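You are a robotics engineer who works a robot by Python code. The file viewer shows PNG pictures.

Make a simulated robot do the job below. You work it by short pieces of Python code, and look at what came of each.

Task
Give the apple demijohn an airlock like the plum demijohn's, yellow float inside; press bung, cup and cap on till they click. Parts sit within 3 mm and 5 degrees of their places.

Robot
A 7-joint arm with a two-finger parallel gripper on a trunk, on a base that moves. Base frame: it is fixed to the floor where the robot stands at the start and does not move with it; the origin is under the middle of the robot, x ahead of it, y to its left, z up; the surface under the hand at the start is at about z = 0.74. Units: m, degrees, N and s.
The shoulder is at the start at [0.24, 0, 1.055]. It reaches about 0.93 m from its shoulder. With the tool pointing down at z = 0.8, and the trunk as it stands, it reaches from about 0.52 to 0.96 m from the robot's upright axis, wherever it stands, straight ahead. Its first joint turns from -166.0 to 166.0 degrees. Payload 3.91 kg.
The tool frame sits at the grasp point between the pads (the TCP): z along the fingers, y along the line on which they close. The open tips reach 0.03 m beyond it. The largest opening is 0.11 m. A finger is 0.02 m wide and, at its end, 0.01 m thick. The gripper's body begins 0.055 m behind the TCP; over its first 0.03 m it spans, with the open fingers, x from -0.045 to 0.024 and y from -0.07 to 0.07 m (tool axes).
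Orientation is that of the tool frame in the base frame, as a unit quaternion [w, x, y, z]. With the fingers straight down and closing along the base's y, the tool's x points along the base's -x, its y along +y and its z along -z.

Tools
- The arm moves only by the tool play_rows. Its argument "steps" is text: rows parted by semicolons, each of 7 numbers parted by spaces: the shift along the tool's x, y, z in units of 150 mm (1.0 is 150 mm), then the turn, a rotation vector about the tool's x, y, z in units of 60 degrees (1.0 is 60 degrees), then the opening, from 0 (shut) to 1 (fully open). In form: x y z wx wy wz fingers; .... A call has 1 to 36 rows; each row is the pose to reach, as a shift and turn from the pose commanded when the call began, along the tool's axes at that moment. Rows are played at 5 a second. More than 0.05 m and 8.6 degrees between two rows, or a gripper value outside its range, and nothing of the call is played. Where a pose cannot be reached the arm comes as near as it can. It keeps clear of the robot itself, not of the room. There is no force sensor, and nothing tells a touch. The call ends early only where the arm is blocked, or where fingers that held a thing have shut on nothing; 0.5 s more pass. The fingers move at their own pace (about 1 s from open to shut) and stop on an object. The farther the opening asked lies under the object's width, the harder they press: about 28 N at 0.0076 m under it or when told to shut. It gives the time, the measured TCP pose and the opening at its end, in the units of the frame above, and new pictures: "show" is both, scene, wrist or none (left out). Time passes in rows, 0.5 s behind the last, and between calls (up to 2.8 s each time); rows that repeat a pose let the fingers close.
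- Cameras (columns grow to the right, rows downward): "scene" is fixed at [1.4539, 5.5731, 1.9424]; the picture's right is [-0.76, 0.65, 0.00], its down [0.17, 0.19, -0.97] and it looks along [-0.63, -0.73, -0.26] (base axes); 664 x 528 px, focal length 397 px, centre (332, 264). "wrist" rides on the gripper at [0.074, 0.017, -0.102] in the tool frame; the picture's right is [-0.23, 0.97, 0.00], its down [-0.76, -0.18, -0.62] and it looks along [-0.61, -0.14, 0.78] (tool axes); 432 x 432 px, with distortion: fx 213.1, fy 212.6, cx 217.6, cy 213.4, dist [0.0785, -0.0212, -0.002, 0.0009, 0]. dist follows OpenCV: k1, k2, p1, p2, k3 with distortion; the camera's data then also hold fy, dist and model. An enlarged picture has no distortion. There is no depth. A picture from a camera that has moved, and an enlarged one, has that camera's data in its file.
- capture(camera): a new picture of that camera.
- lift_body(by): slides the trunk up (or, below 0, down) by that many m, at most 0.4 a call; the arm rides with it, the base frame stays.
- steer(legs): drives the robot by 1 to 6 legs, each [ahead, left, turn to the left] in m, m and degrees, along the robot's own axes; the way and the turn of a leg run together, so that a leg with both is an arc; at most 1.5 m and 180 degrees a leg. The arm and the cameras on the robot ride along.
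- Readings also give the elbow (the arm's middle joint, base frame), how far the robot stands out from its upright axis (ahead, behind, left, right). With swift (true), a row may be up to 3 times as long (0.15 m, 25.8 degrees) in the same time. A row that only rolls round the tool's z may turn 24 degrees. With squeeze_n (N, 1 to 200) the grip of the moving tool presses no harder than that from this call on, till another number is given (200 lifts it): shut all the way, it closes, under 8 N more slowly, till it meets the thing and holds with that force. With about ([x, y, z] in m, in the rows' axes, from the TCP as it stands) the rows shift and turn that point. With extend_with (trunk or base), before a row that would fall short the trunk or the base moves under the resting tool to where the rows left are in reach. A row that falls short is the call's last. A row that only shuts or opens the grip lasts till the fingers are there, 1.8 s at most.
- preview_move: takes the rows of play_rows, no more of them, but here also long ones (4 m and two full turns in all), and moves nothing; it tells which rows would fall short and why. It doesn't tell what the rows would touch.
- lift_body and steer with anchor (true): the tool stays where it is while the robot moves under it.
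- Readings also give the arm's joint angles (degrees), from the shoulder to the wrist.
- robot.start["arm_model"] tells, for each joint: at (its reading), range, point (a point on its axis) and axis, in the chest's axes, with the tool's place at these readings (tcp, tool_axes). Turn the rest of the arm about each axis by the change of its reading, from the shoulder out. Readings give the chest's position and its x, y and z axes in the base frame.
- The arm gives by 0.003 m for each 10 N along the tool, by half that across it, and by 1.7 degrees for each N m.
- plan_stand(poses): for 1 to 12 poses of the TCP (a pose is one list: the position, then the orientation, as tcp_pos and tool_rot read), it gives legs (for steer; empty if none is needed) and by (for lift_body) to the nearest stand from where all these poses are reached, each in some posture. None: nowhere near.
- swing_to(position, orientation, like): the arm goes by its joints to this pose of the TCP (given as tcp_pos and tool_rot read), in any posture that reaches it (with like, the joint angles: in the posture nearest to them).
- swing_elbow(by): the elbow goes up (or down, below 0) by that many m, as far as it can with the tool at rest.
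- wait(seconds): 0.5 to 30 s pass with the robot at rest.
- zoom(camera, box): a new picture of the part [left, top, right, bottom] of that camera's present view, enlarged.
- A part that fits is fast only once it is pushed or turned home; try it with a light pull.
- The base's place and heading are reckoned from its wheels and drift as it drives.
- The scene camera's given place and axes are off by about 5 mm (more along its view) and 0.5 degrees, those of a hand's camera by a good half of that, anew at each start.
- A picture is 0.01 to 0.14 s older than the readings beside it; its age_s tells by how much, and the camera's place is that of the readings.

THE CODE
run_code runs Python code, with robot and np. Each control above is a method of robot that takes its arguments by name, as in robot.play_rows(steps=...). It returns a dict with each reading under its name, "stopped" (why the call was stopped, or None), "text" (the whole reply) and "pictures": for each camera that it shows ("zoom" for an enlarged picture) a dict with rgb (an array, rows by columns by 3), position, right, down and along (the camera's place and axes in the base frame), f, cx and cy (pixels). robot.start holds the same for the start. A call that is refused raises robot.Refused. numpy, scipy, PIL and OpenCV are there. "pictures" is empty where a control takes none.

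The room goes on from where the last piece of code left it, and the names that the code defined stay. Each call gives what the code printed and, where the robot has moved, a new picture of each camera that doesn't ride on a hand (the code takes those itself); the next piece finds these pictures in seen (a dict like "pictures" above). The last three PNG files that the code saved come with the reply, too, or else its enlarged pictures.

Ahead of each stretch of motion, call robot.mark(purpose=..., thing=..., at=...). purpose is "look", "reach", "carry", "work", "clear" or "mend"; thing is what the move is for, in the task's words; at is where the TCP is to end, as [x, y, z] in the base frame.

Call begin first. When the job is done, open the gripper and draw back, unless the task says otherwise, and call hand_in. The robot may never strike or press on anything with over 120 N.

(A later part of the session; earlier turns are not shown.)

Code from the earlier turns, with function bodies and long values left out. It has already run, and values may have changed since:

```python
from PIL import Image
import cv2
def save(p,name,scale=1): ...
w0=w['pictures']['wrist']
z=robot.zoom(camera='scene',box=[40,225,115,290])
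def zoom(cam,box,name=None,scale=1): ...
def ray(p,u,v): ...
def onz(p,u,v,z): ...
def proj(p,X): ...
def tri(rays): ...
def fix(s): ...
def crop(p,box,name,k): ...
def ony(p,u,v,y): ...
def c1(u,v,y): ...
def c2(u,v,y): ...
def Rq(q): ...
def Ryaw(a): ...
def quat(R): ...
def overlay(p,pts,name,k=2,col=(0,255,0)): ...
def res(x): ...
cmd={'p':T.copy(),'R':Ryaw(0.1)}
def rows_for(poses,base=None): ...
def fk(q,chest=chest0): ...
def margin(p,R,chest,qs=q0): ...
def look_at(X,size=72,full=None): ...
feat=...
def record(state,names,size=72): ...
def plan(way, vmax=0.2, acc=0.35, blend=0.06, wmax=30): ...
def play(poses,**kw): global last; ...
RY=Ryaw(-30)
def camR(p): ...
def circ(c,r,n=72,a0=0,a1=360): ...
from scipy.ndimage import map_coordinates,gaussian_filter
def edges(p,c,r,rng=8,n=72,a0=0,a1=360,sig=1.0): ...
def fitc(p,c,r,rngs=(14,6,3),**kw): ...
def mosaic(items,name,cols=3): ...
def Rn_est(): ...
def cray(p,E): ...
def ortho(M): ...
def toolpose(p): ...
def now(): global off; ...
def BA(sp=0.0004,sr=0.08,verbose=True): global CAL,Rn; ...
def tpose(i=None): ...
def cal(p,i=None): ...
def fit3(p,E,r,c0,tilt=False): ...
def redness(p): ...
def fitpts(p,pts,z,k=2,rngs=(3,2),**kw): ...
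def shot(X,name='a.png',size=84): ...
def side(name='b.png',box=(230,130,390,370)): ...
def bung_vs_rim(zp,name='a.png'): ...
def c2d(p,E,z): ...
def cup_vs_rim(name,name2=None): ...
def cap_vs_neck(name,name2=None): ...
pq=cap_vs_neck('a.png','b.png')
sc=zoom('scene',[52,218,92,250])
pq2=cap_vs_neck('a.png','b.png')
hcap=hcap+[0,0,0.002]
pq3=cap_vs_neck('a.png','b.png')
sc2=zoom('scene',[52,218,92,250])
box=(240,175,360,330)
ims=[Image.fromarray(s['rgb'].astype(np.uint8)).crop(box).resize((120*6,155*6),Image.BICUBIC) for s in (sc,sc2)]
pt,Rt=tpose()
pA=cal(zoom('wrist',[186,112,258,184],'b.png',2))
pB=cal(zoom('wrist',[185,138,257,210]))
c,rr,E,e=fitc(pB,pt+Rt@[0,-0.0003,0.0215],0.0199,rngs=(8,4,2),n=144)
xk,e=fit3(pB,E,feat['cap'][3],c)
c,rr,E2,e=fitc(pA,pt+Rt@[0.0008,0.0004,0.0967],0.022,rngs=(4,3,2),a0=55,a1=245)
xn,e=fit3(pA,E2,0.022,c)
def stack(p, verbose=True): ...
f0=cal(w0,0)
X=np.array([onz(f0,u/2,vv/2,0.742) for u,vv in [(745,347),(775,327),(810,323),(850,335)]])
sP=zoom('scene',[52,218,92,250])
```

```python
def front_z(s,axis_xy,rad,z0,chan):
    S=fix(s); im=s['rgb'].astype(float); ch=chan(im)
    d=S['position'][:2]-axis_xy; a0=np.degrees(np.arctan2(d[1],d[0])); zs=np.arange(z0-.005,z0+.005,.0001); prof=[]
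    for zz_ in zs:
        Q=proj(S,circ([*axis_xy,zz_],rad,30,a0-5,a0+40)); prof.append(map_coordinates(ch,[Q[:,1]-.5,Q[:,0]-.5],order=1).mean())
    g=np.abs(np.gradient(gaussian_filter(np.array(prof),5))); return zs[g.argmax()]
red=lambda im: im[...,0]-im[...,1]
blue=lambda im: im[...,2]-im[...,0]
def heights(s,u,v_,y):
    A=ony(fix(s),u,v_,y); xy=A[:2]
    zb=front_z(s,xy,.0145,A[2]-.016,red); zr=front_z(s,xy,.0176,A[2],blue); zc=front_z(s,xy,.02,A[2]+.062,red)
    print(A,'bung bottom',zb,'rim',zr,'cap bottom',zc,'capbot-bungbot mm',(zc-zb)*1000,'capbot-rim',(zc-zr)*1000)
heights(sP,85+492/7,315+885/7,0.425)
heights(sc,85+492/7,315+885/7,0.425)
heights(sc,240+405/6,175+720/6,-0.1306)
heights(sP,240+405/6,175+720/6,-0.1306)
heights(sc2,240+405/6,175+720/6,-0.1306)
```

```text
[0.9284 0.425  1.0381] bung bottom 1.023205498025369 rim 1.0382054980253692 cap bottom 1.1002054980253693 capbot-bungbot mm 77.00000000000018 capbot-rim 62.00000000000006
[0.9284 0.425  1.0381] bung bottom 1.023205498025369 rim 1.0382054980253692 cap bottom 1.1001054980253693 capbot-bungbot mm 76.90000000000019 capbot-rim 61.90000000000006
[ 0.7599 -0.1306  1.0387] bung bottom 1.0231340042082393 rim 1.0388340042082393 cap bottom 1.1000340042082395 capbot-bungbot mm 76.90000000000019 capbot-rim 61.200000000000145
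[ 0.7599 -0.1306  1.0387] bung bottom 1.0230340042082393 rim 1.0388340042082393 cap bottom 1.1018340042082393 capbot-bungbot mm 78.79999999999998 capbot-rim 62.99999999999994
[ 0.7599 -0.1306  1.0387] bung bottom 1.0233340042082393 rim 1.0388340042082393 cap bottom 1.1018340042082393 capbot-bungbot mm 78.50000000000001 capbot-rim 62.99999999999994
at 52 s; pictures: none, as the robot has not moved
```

```python
p_=cmd['p']+[-0.0001,-0.0002,0]
robot.mark(purpose='mend',thing='cap',at=list(p_+[0,0,-0.0015]))
r=play([(p_,RY,0.066),(p_,RY,0.0)][1:]+[(p_,RY,0.0)]*2)
print('gripped'); stack(cal(zoom('wrist',[162,95,282,215])))
assert 0.036<r['width']<0.042
r=play([(p_+[0,0,d],RY,0) for d in (0.002,0.007,0.015,0.022,0.026)])
pt,Rt=tpose(); pl_=cal(zoom('wrist',[162,95,282,215],'a.png',2))
c,rr,E,e=fitc(pl_,pt+Rt@[0,0,0.021],0.0199,rngs=(6,3,2),n=180); xk,e=fit3(pl_,E,0.0199,c,True); print('cap',xk*1000,Rt.T@(xk[:3]-pt)*1000)
pb=cal(shot([0.763,-0.132,1.09],'b.png',80))
c,rr,E,e=fitc(pb,[0.7631,-0.1320,1.1093],0.015,rngs=(4,3,2),a0=85,a1=215); xc,e=fit3(pb,E,0.015,c); print('cup',c*1000,rr,xc*1000,e)
c,rr,E3,e=fitc(pb,[0.763,-0.1311,1.0386],0.022,rngs=(5,3,2),a0=50,a1=250); xn,e=fit3(pb,E3,0.022,c); print('neck',xn*1000,e)
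sc3=zoom('scene',[52,218,92,250]); crop(sc3,(220,100,390,340),'c.png',4)
```

```text
rows 3 stopped None t 53.6 tcp [0.7628, -0.132, 1.136] meas-cmd mm [-0.6  0.1 -0.5] rot err [0.06 0.22 0.09] w 0.0389 q [-31.6, 107.5, 79.9, 86.7, 72.7, 100.7, 151.7] elbow [0.5493, 0.15, 1.2631] chest [0.1398, -0.0009, 1.1498]
gripped
{'cap': array([ 1.25,  0.06, 21.24]), 'neck': array([ 1.65,  1.13, 96.71]), 'liq': array([  1.81,   1.29, 160.43])} cap-neck [ 0.4   1.06 75.47] cap-liq [  0.56   1.23 139.19]
rows 5 stopped None t 55.1 tcp [0.7626, -0.1317, 1.1614] meas-cmd mm [-0.8  0.4 -1.1] rot err [0.14 0.08 0.09] w 0.0389 q [-31.1, 109.9, 79.2, 84.4, 70.7, 102.2, 152.6] elbow [0.5466, 0.1419, 1.2784] chest [0.1392, -0.0008, 1.1501]
cap [ 762.167  -131.6773 1139.9469    5.4284  -10.1039] [ 1.2782  0.0634 21.1872]
cup [ 762.8561 -132.0871 1109.3   ] 0.014756433607124331 [ 763.8247 -132.9348 1106.5343] 0.04631342922366444
neck [ 762.5669 -130.7988 1038.9956] 0.04423775889169046
at 55 s; pictures: scene, a.png, b.png, c.png
```

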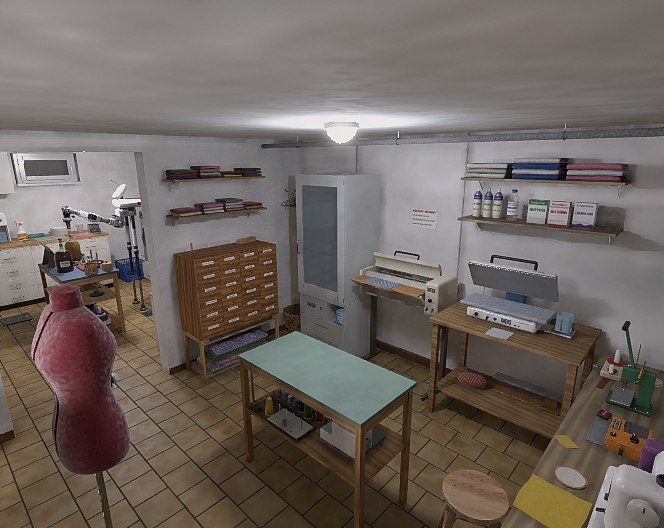

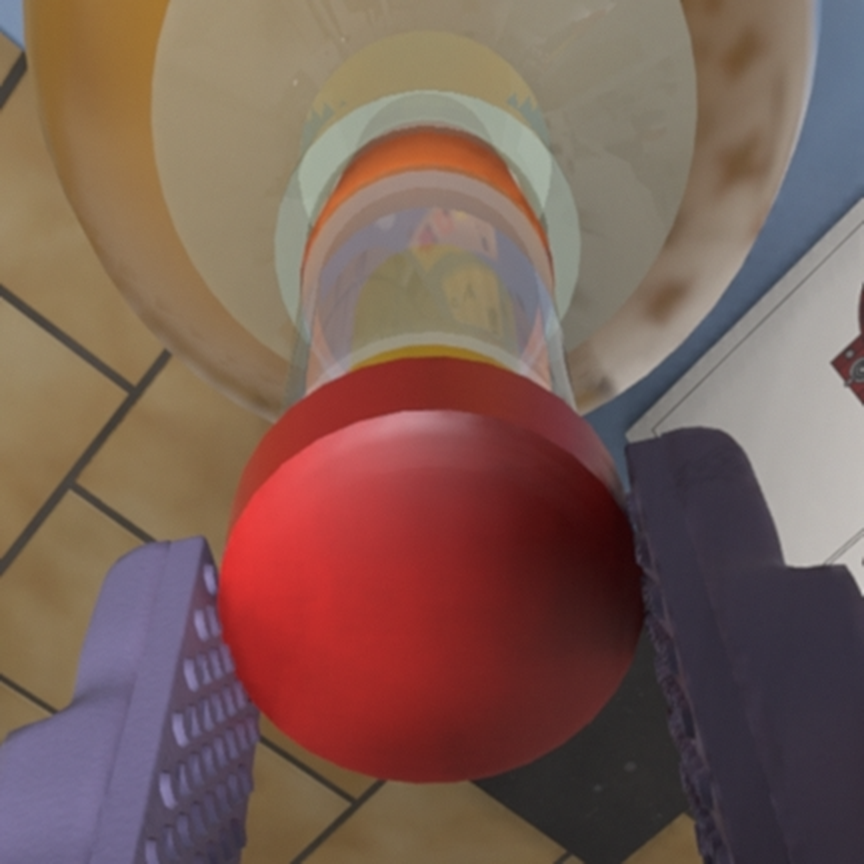

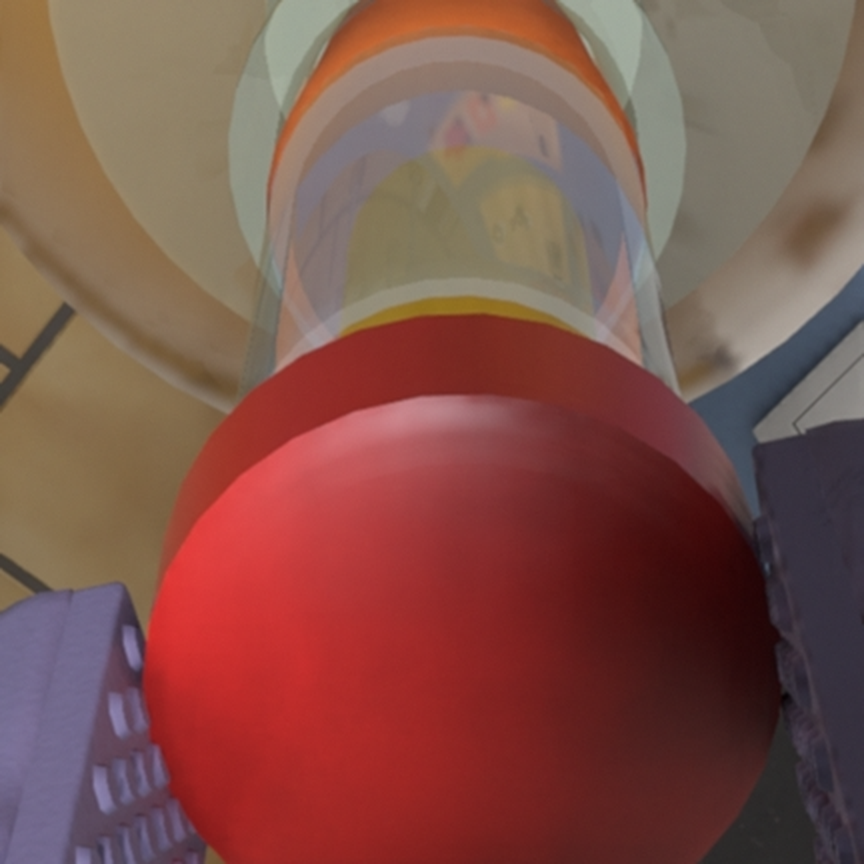

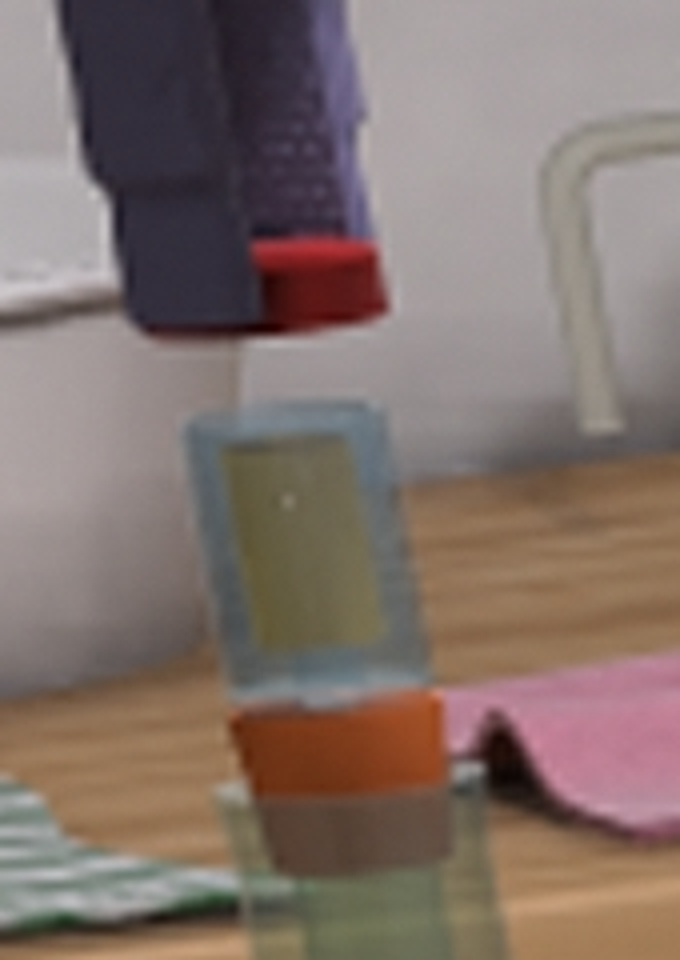

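```python
neut=np.array([cmd['p'][0]+0.0005,cmd['p'][1]-0.0002,1.1351])
robot.mark(purpose='mend',thing='cap',at=list(neut))
r=play([(neut+[0,0,d],RY,0) for d in (0.023,0.015,0.009,0.004,0,-0.004,-0.008,-0.0105)])
def stack(p,gc=(0.0012,0,0.021),dz=0.0):
    Rt=camR(p)@CAL['Rc'].T; pt=p['position']-Rt@CAL['tc']; out={}
    for n,g,r_,a0,a1 in [('cap',gc,0.0199,0,360),('neck',[0.0015,0.0007,0.0952+dz],0.022,55,245),('liq',[0.0018,0.001,0.159+dz],0.04788,0,360)]:
        c,rr,E,e=fitc(p,pt+Rt@np.array(g),r_,rngs=(5,3,2),n=180,a0=a0,a1=a1); x,e=fit3(p,E,r_,c,n=='cap'); out[n]=Rt.T@(x[:3]-pt)*1000
    print({k:v.round(2) for k,v in out.items()},'cap-neck',(out['neck']-out['cap']).round(2),'cap-liq',(out['liq']-out['cap']).round(2))
stack(cal(zoom('wrist',[162,95,282,215],'a.png',2)))
r=play([(neut+[0,0,d],RY,0) for d in (-0.006,-0.002,0)])
stack(cal(zoom('wrist',[162,95,282,215],'b.png',2)))
sc4=zoom('scene',[52,218,92,250]); heights(sc4,240+405/6,175+720/6,-0.1306)
```

```text
rows 8 stopped None t 57.0 tcp [0.7622, -0.1317, 1.1335] meas-cmd mm [-1.7  0.6  8.9] rot err [ 0.08 -0.14  0.09] w 0.0395 q [-31.8, 107.6, 80.7, 87.1, 72.8, 99.7, 151.7] elbow [0.5491, 0.1501, 1.2643] chest [0.1381, 0.0002, 1.1519]
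{'cap': array([ 1.3 ,  0.03, 19.99]), 'neck': array([ 1.65,  0.2 , 93.76]), 'liq': array([  2.24,   0.07, 157.71])} cap-neck [ 0.35  0.18 73.77] cap-liq [  0.94   0.04 137.72]
rows 3 stopped None t 57.8 tcp [0.7622, -0.1313, 1.1342] meas-cmd mm [-1.7  1.  -0.9] rot err [0.17 0.19 0.09] w 0.0391 q [-31.7, 107.8, 80.7, 86.9, 72.5, 100.1, 151.7] elbow [0.5493, 0.1501, 1.2634] chest [0.14, 0.0007, 1.1509]
{'cap': array([ 1.29,  0.04, 19.96]), 'neck': array([ 1.68,  0.17, 93.88]), 'liq': array([  1.77,   0.09, 157.63])} cap-neck [ 0.39  0.14 73.92] cap-liq [  0.49   0.06 137.67]
[ 0.7599 -0.1306  1.0387] bung bottom 1.0231340042082393 rim 1.0388340042082393 cap bottom 1.1005340042082394 capbot-bungbot mm 77.40000000000013 capbot-rim 61.70000000000009
at 58 s; pictures: scene, a.png, b.png
```

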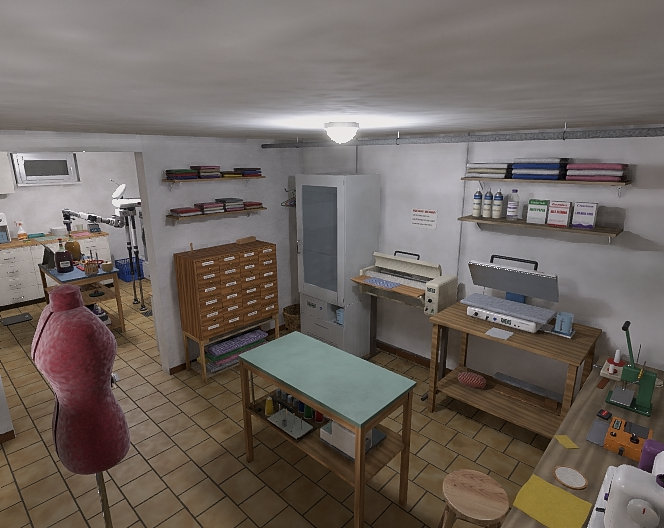

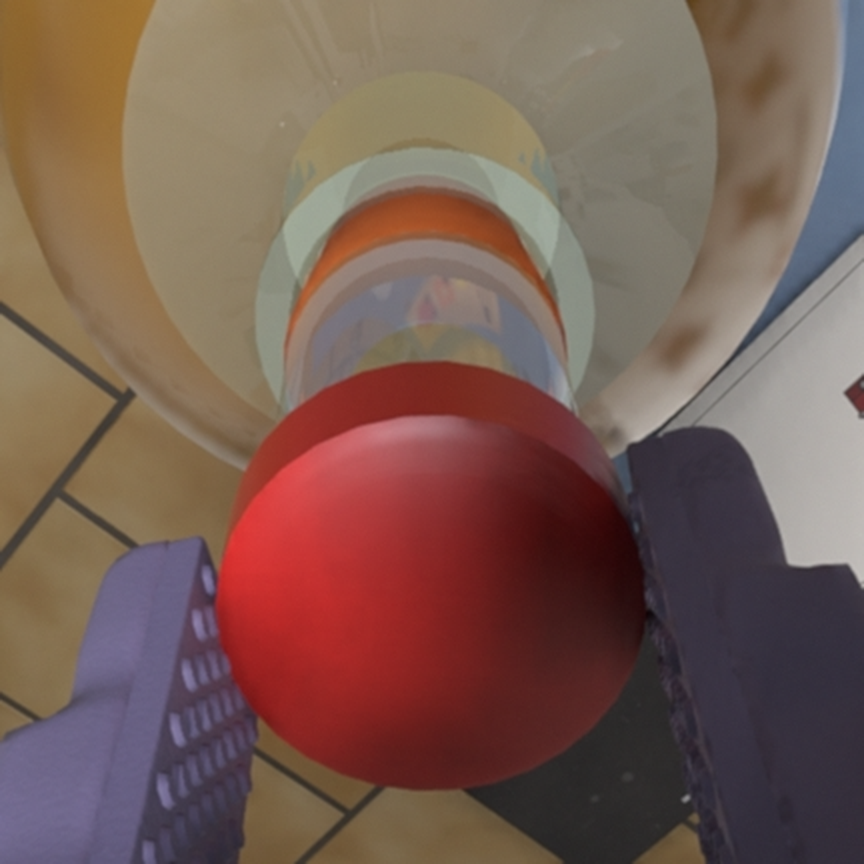

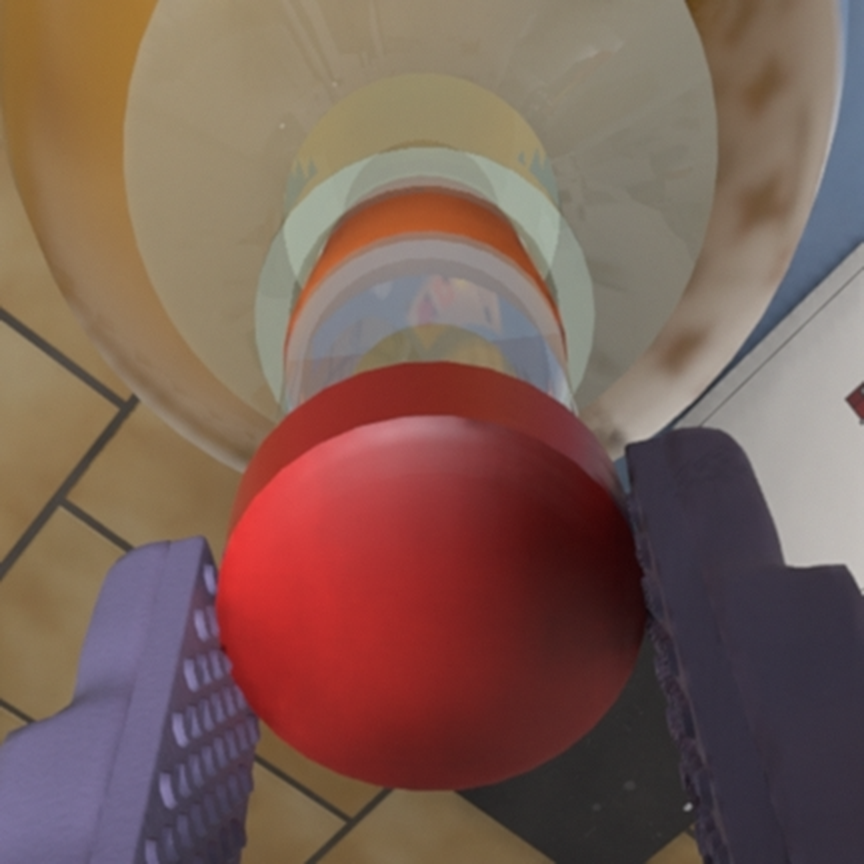

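```python
robot.mark(purpose='work',thing='cap',at=list(neut))
r=robot.wait(seconds=1.0); print(r['time'],r['tcp_pos'])
stack(cal(zoom('wrist',[162,95,282,215],'b.png',2)),gc=(0.0013,0,0.020),dz=-0.001)
```

```text
58.8 [0.7623, -0.1314, 1.1342]
{'cap': array([ 1.29,  0.04, 19.94]), 'neck': array([ 1.74,  0.2 , 93.95]), 'liq': array([  1.72,   0.05, 157.7 ])} cap-neck [ 0.44  0.16 74.01] cap-liq [  0.43   0.   137.76]
at 59 s; pictures: scene, b.png
```

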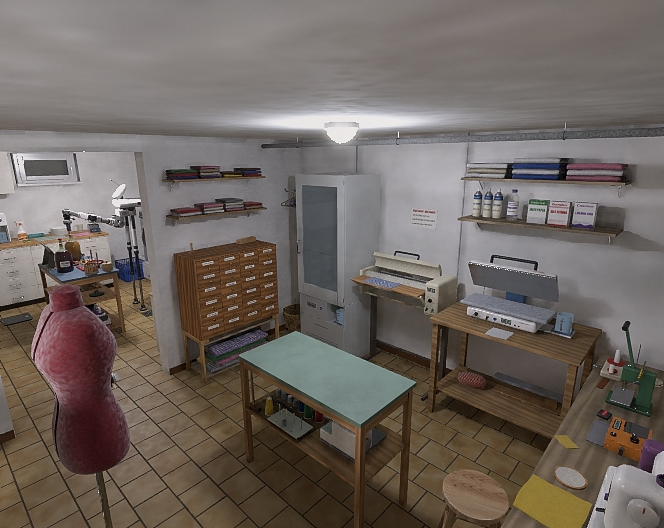

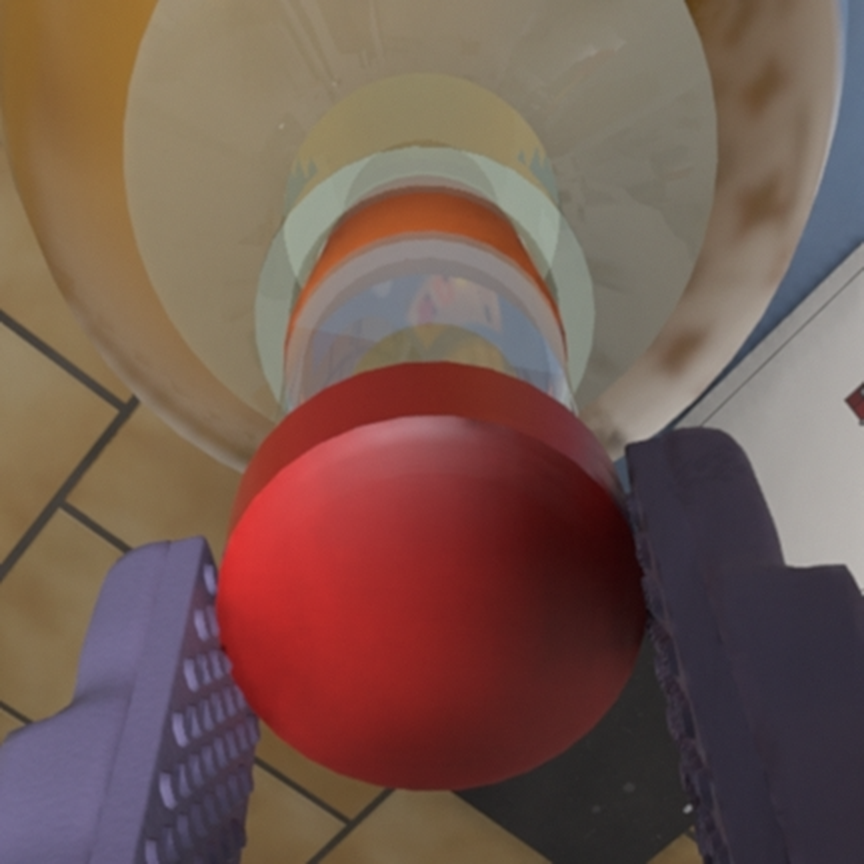

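```python
p_=neut+[0,0,-0.0022]
robot.mark(purpose='clear',thing='cap',at=[0.64,-0.06,1.19])
r=play([(p_,RY,0),(p_,RY,0.066)])
stack(cal(zoom('wrist',[162,95,282,215],'b.png',2)),gc=(0.0008,-0.0002,0.0195),dz=-0.0015)
sc5=zoom('scene',[52,218,92,250]); heights(sc5,240+405/6,175+720/6,-0.1306); crop(sc5,(80,160,390,480),'c.png',3)
```

```text
rows 2 stopped None t 59.9 tcp [0.7624, -0.1319, 1.1323] meas-cmd mm [-1.5  0.4 -0.6] rot err [ 0.05 -0.25  0.09] w 0.066 q [-31.9, 107.6, 80.6, 87.4, 72.7, 99.6, 151.5] elbow [0.5481, 0.1502, 1.2652] chest [0.1399, 0.0005, 1.1513]
{'cap': array([ 1.74,  0.43, 18.71]), 'neck': array([ 2.35,  1.06, 92.65]), 'liq': array([  2.97,   1.02, 156.65])} cap-neck [ 0.61  0.63 73.94] cap-liq [  1.23   0.59 137.94]
[ 0.7599 -0.1306  1.0387] bung bottom 1.0234340042082393 rim 1.0387340042082394 cap bottom 1.1006340042082394 capbot-bungbot mm 77.20000000000016 capbot-rim 61.90000000000006
at 60 s; pictures: scene, b.png, c.png
```

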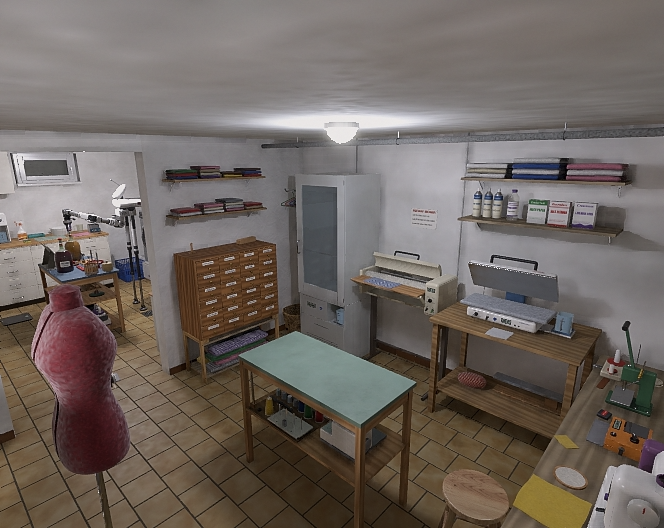

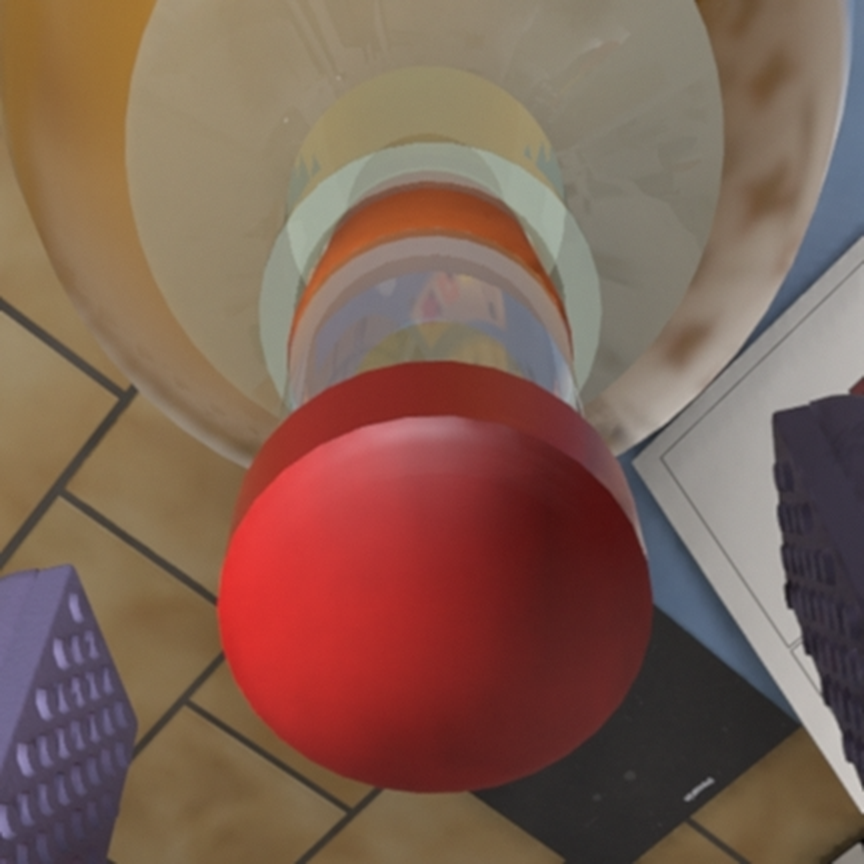

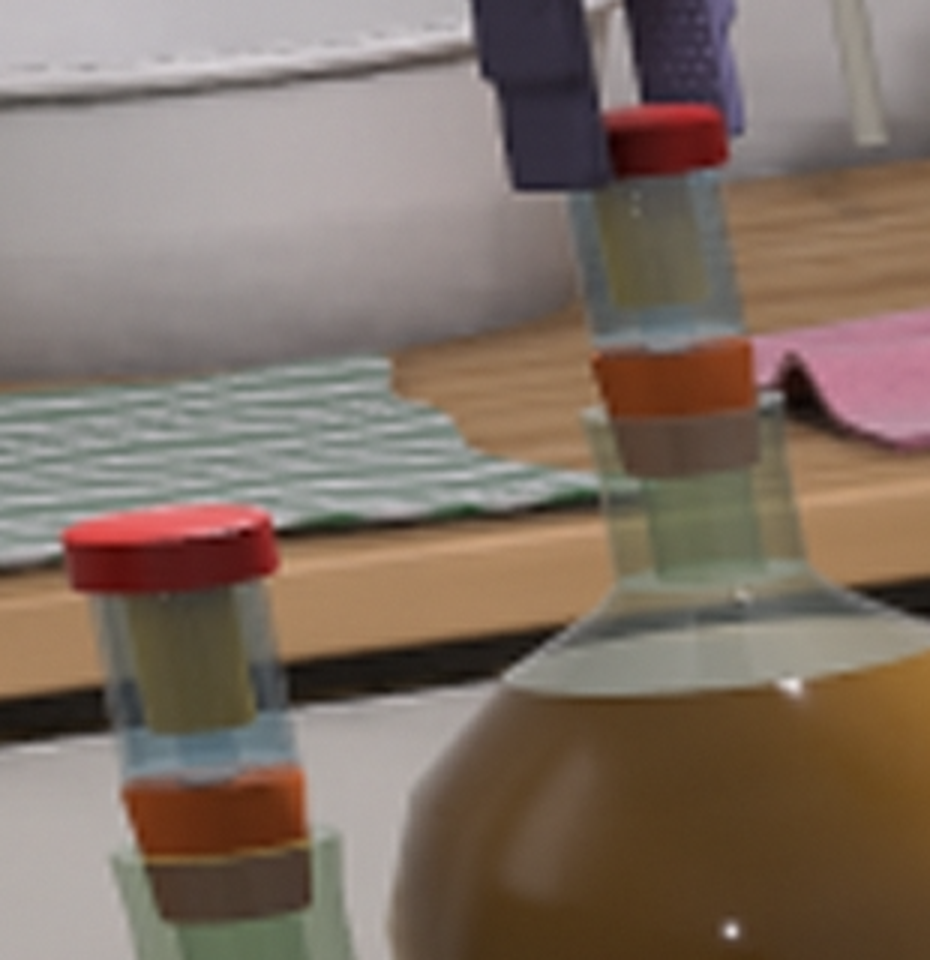

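```python
robot.mark(purpose='clear',thing='cap',at=[0.668,-0.077,1.22])
ps=plan([(cmd['p']+[0,0,0.055],RY,0.09),([0.668,-0.077,1.22],RY,0.11)],blend=0.028,acc=0.3)
print(robot.preview_move(steps=rows_for(ps))['text'])
r=play(ps)
pz=cal(shot([0.7625,-0.1312,1.075],'a.png',72))
c,rr,E,e=fitc(pz,[0.7628,-0.1316,1.113],0.0199,rngs=(14,8,4,2),n=144); print('cap',fit3(pz,E,0.0199,c,True))
sc6=zoom('scene',[52,218,92,250]); heights(sc6,240+405/6,175+720/6,-0.1306); crop(sc6,(80,160,390,480),'b.png',3)
zE=zoom('scene',[40,225,115,290])
Image.fromarray(np.hstack([z['pictures']['zoom']['rgb'],zE['rgb']]).astype(np.uint8)).save('c.png')
```

```text
every row is in reach
rows 8 stopped None t 61.8 tcp [0.6653, -0.077, 1.2196] meas-cmd mm [-2.7  0.  -0.4] rot err [-0.12 -0.44 -0.02] w 0.1092 q [-46.9, 113.4, 66.6, 101.5, 61.6, 105.9, 146.3] elbow [0.4846, 0.2133, 1.3074] chest [0.1398, -0.001, 1.1507]
cap (array([ 0.7621, -0.1313,  1.1123,  0.0054, -0.0163]), np.float64(0.04001876417915788))
[ 0.7599 -0.1306  1.0387] bung bottom 1.0233340042082393 rim 1.0386340042082394 cap bottom 1.1006340042082394 capbot-bungbot mm 77.30000000000015 capbot-rim 62.00000000000006
at 62 s; pictures: scene, a.png, b.png, c.png
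```

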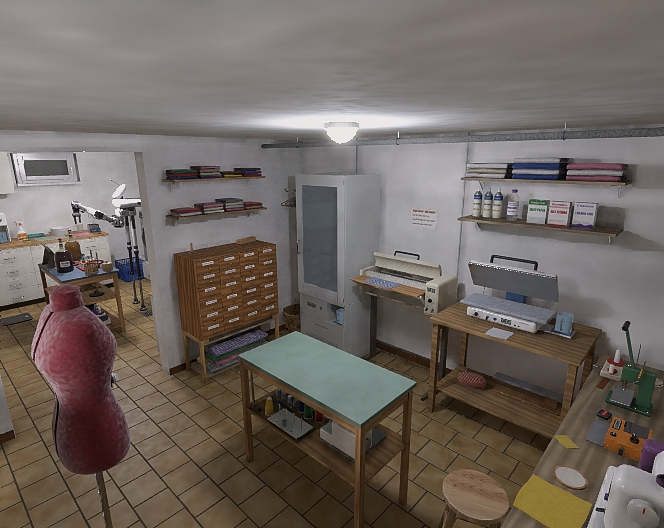

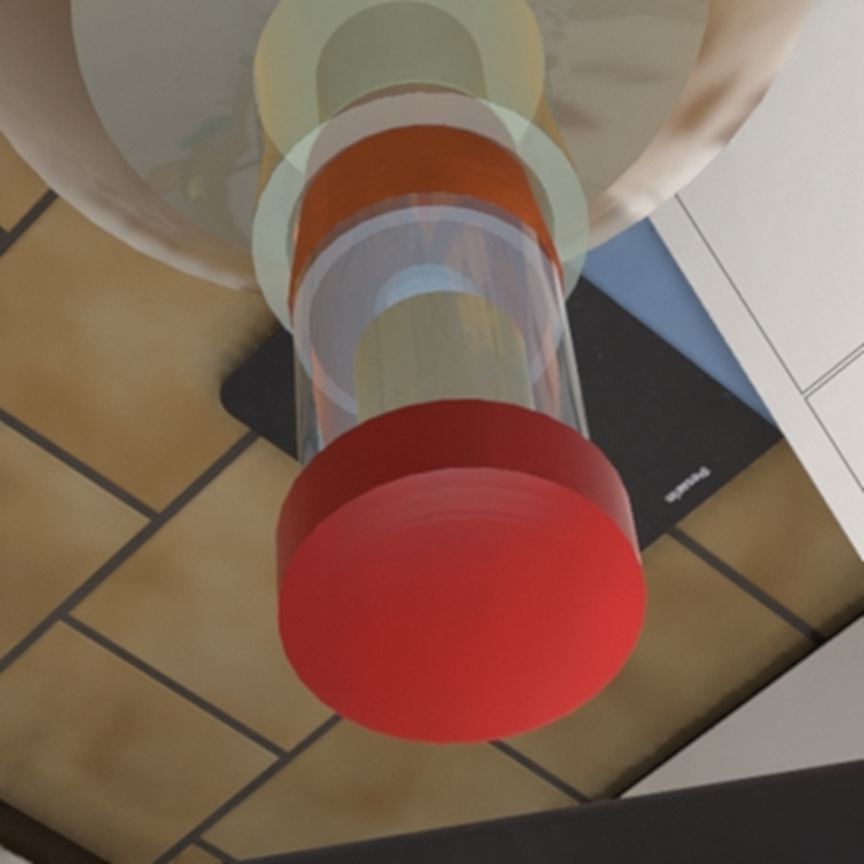

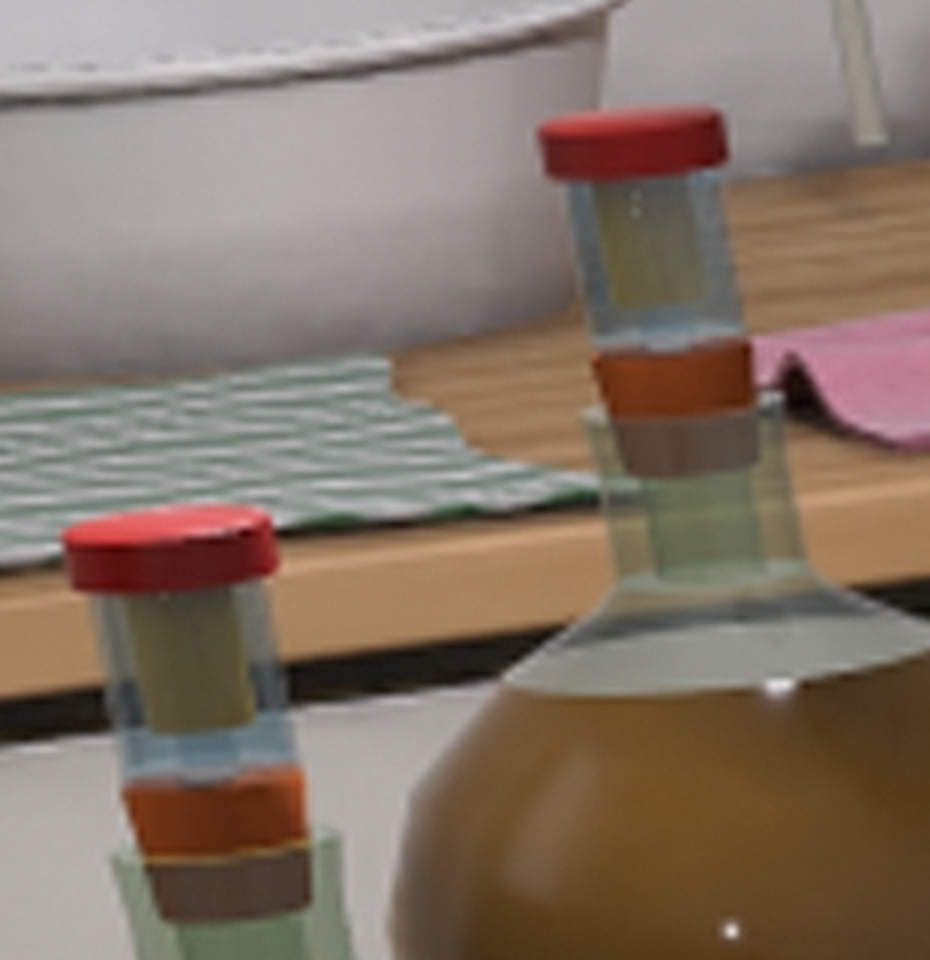

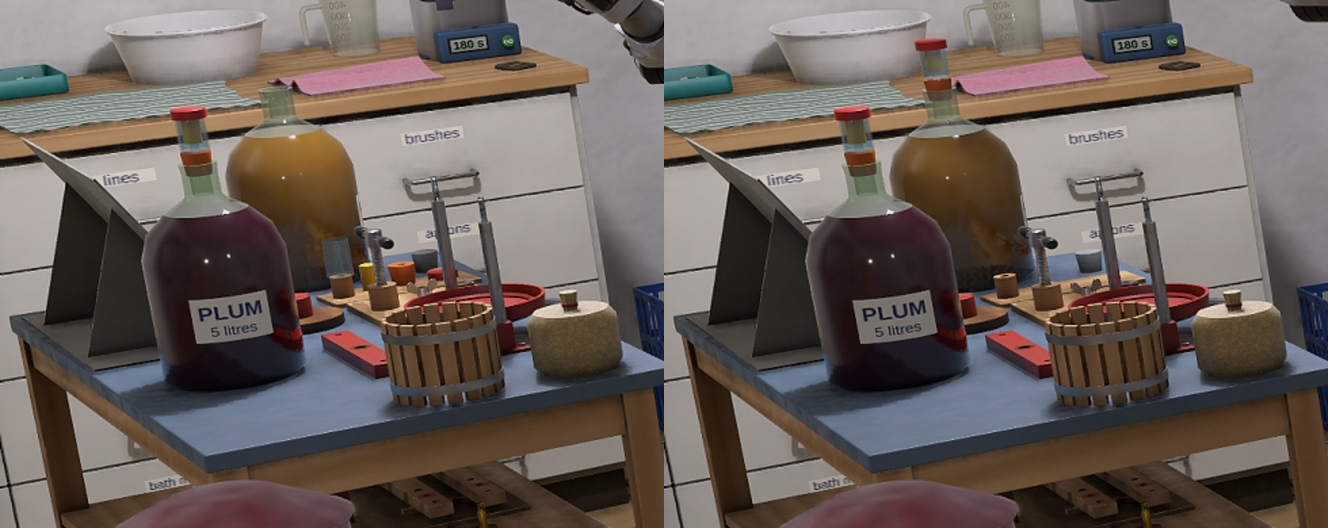

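Request:
hand_in()

```text
Handed in.
```

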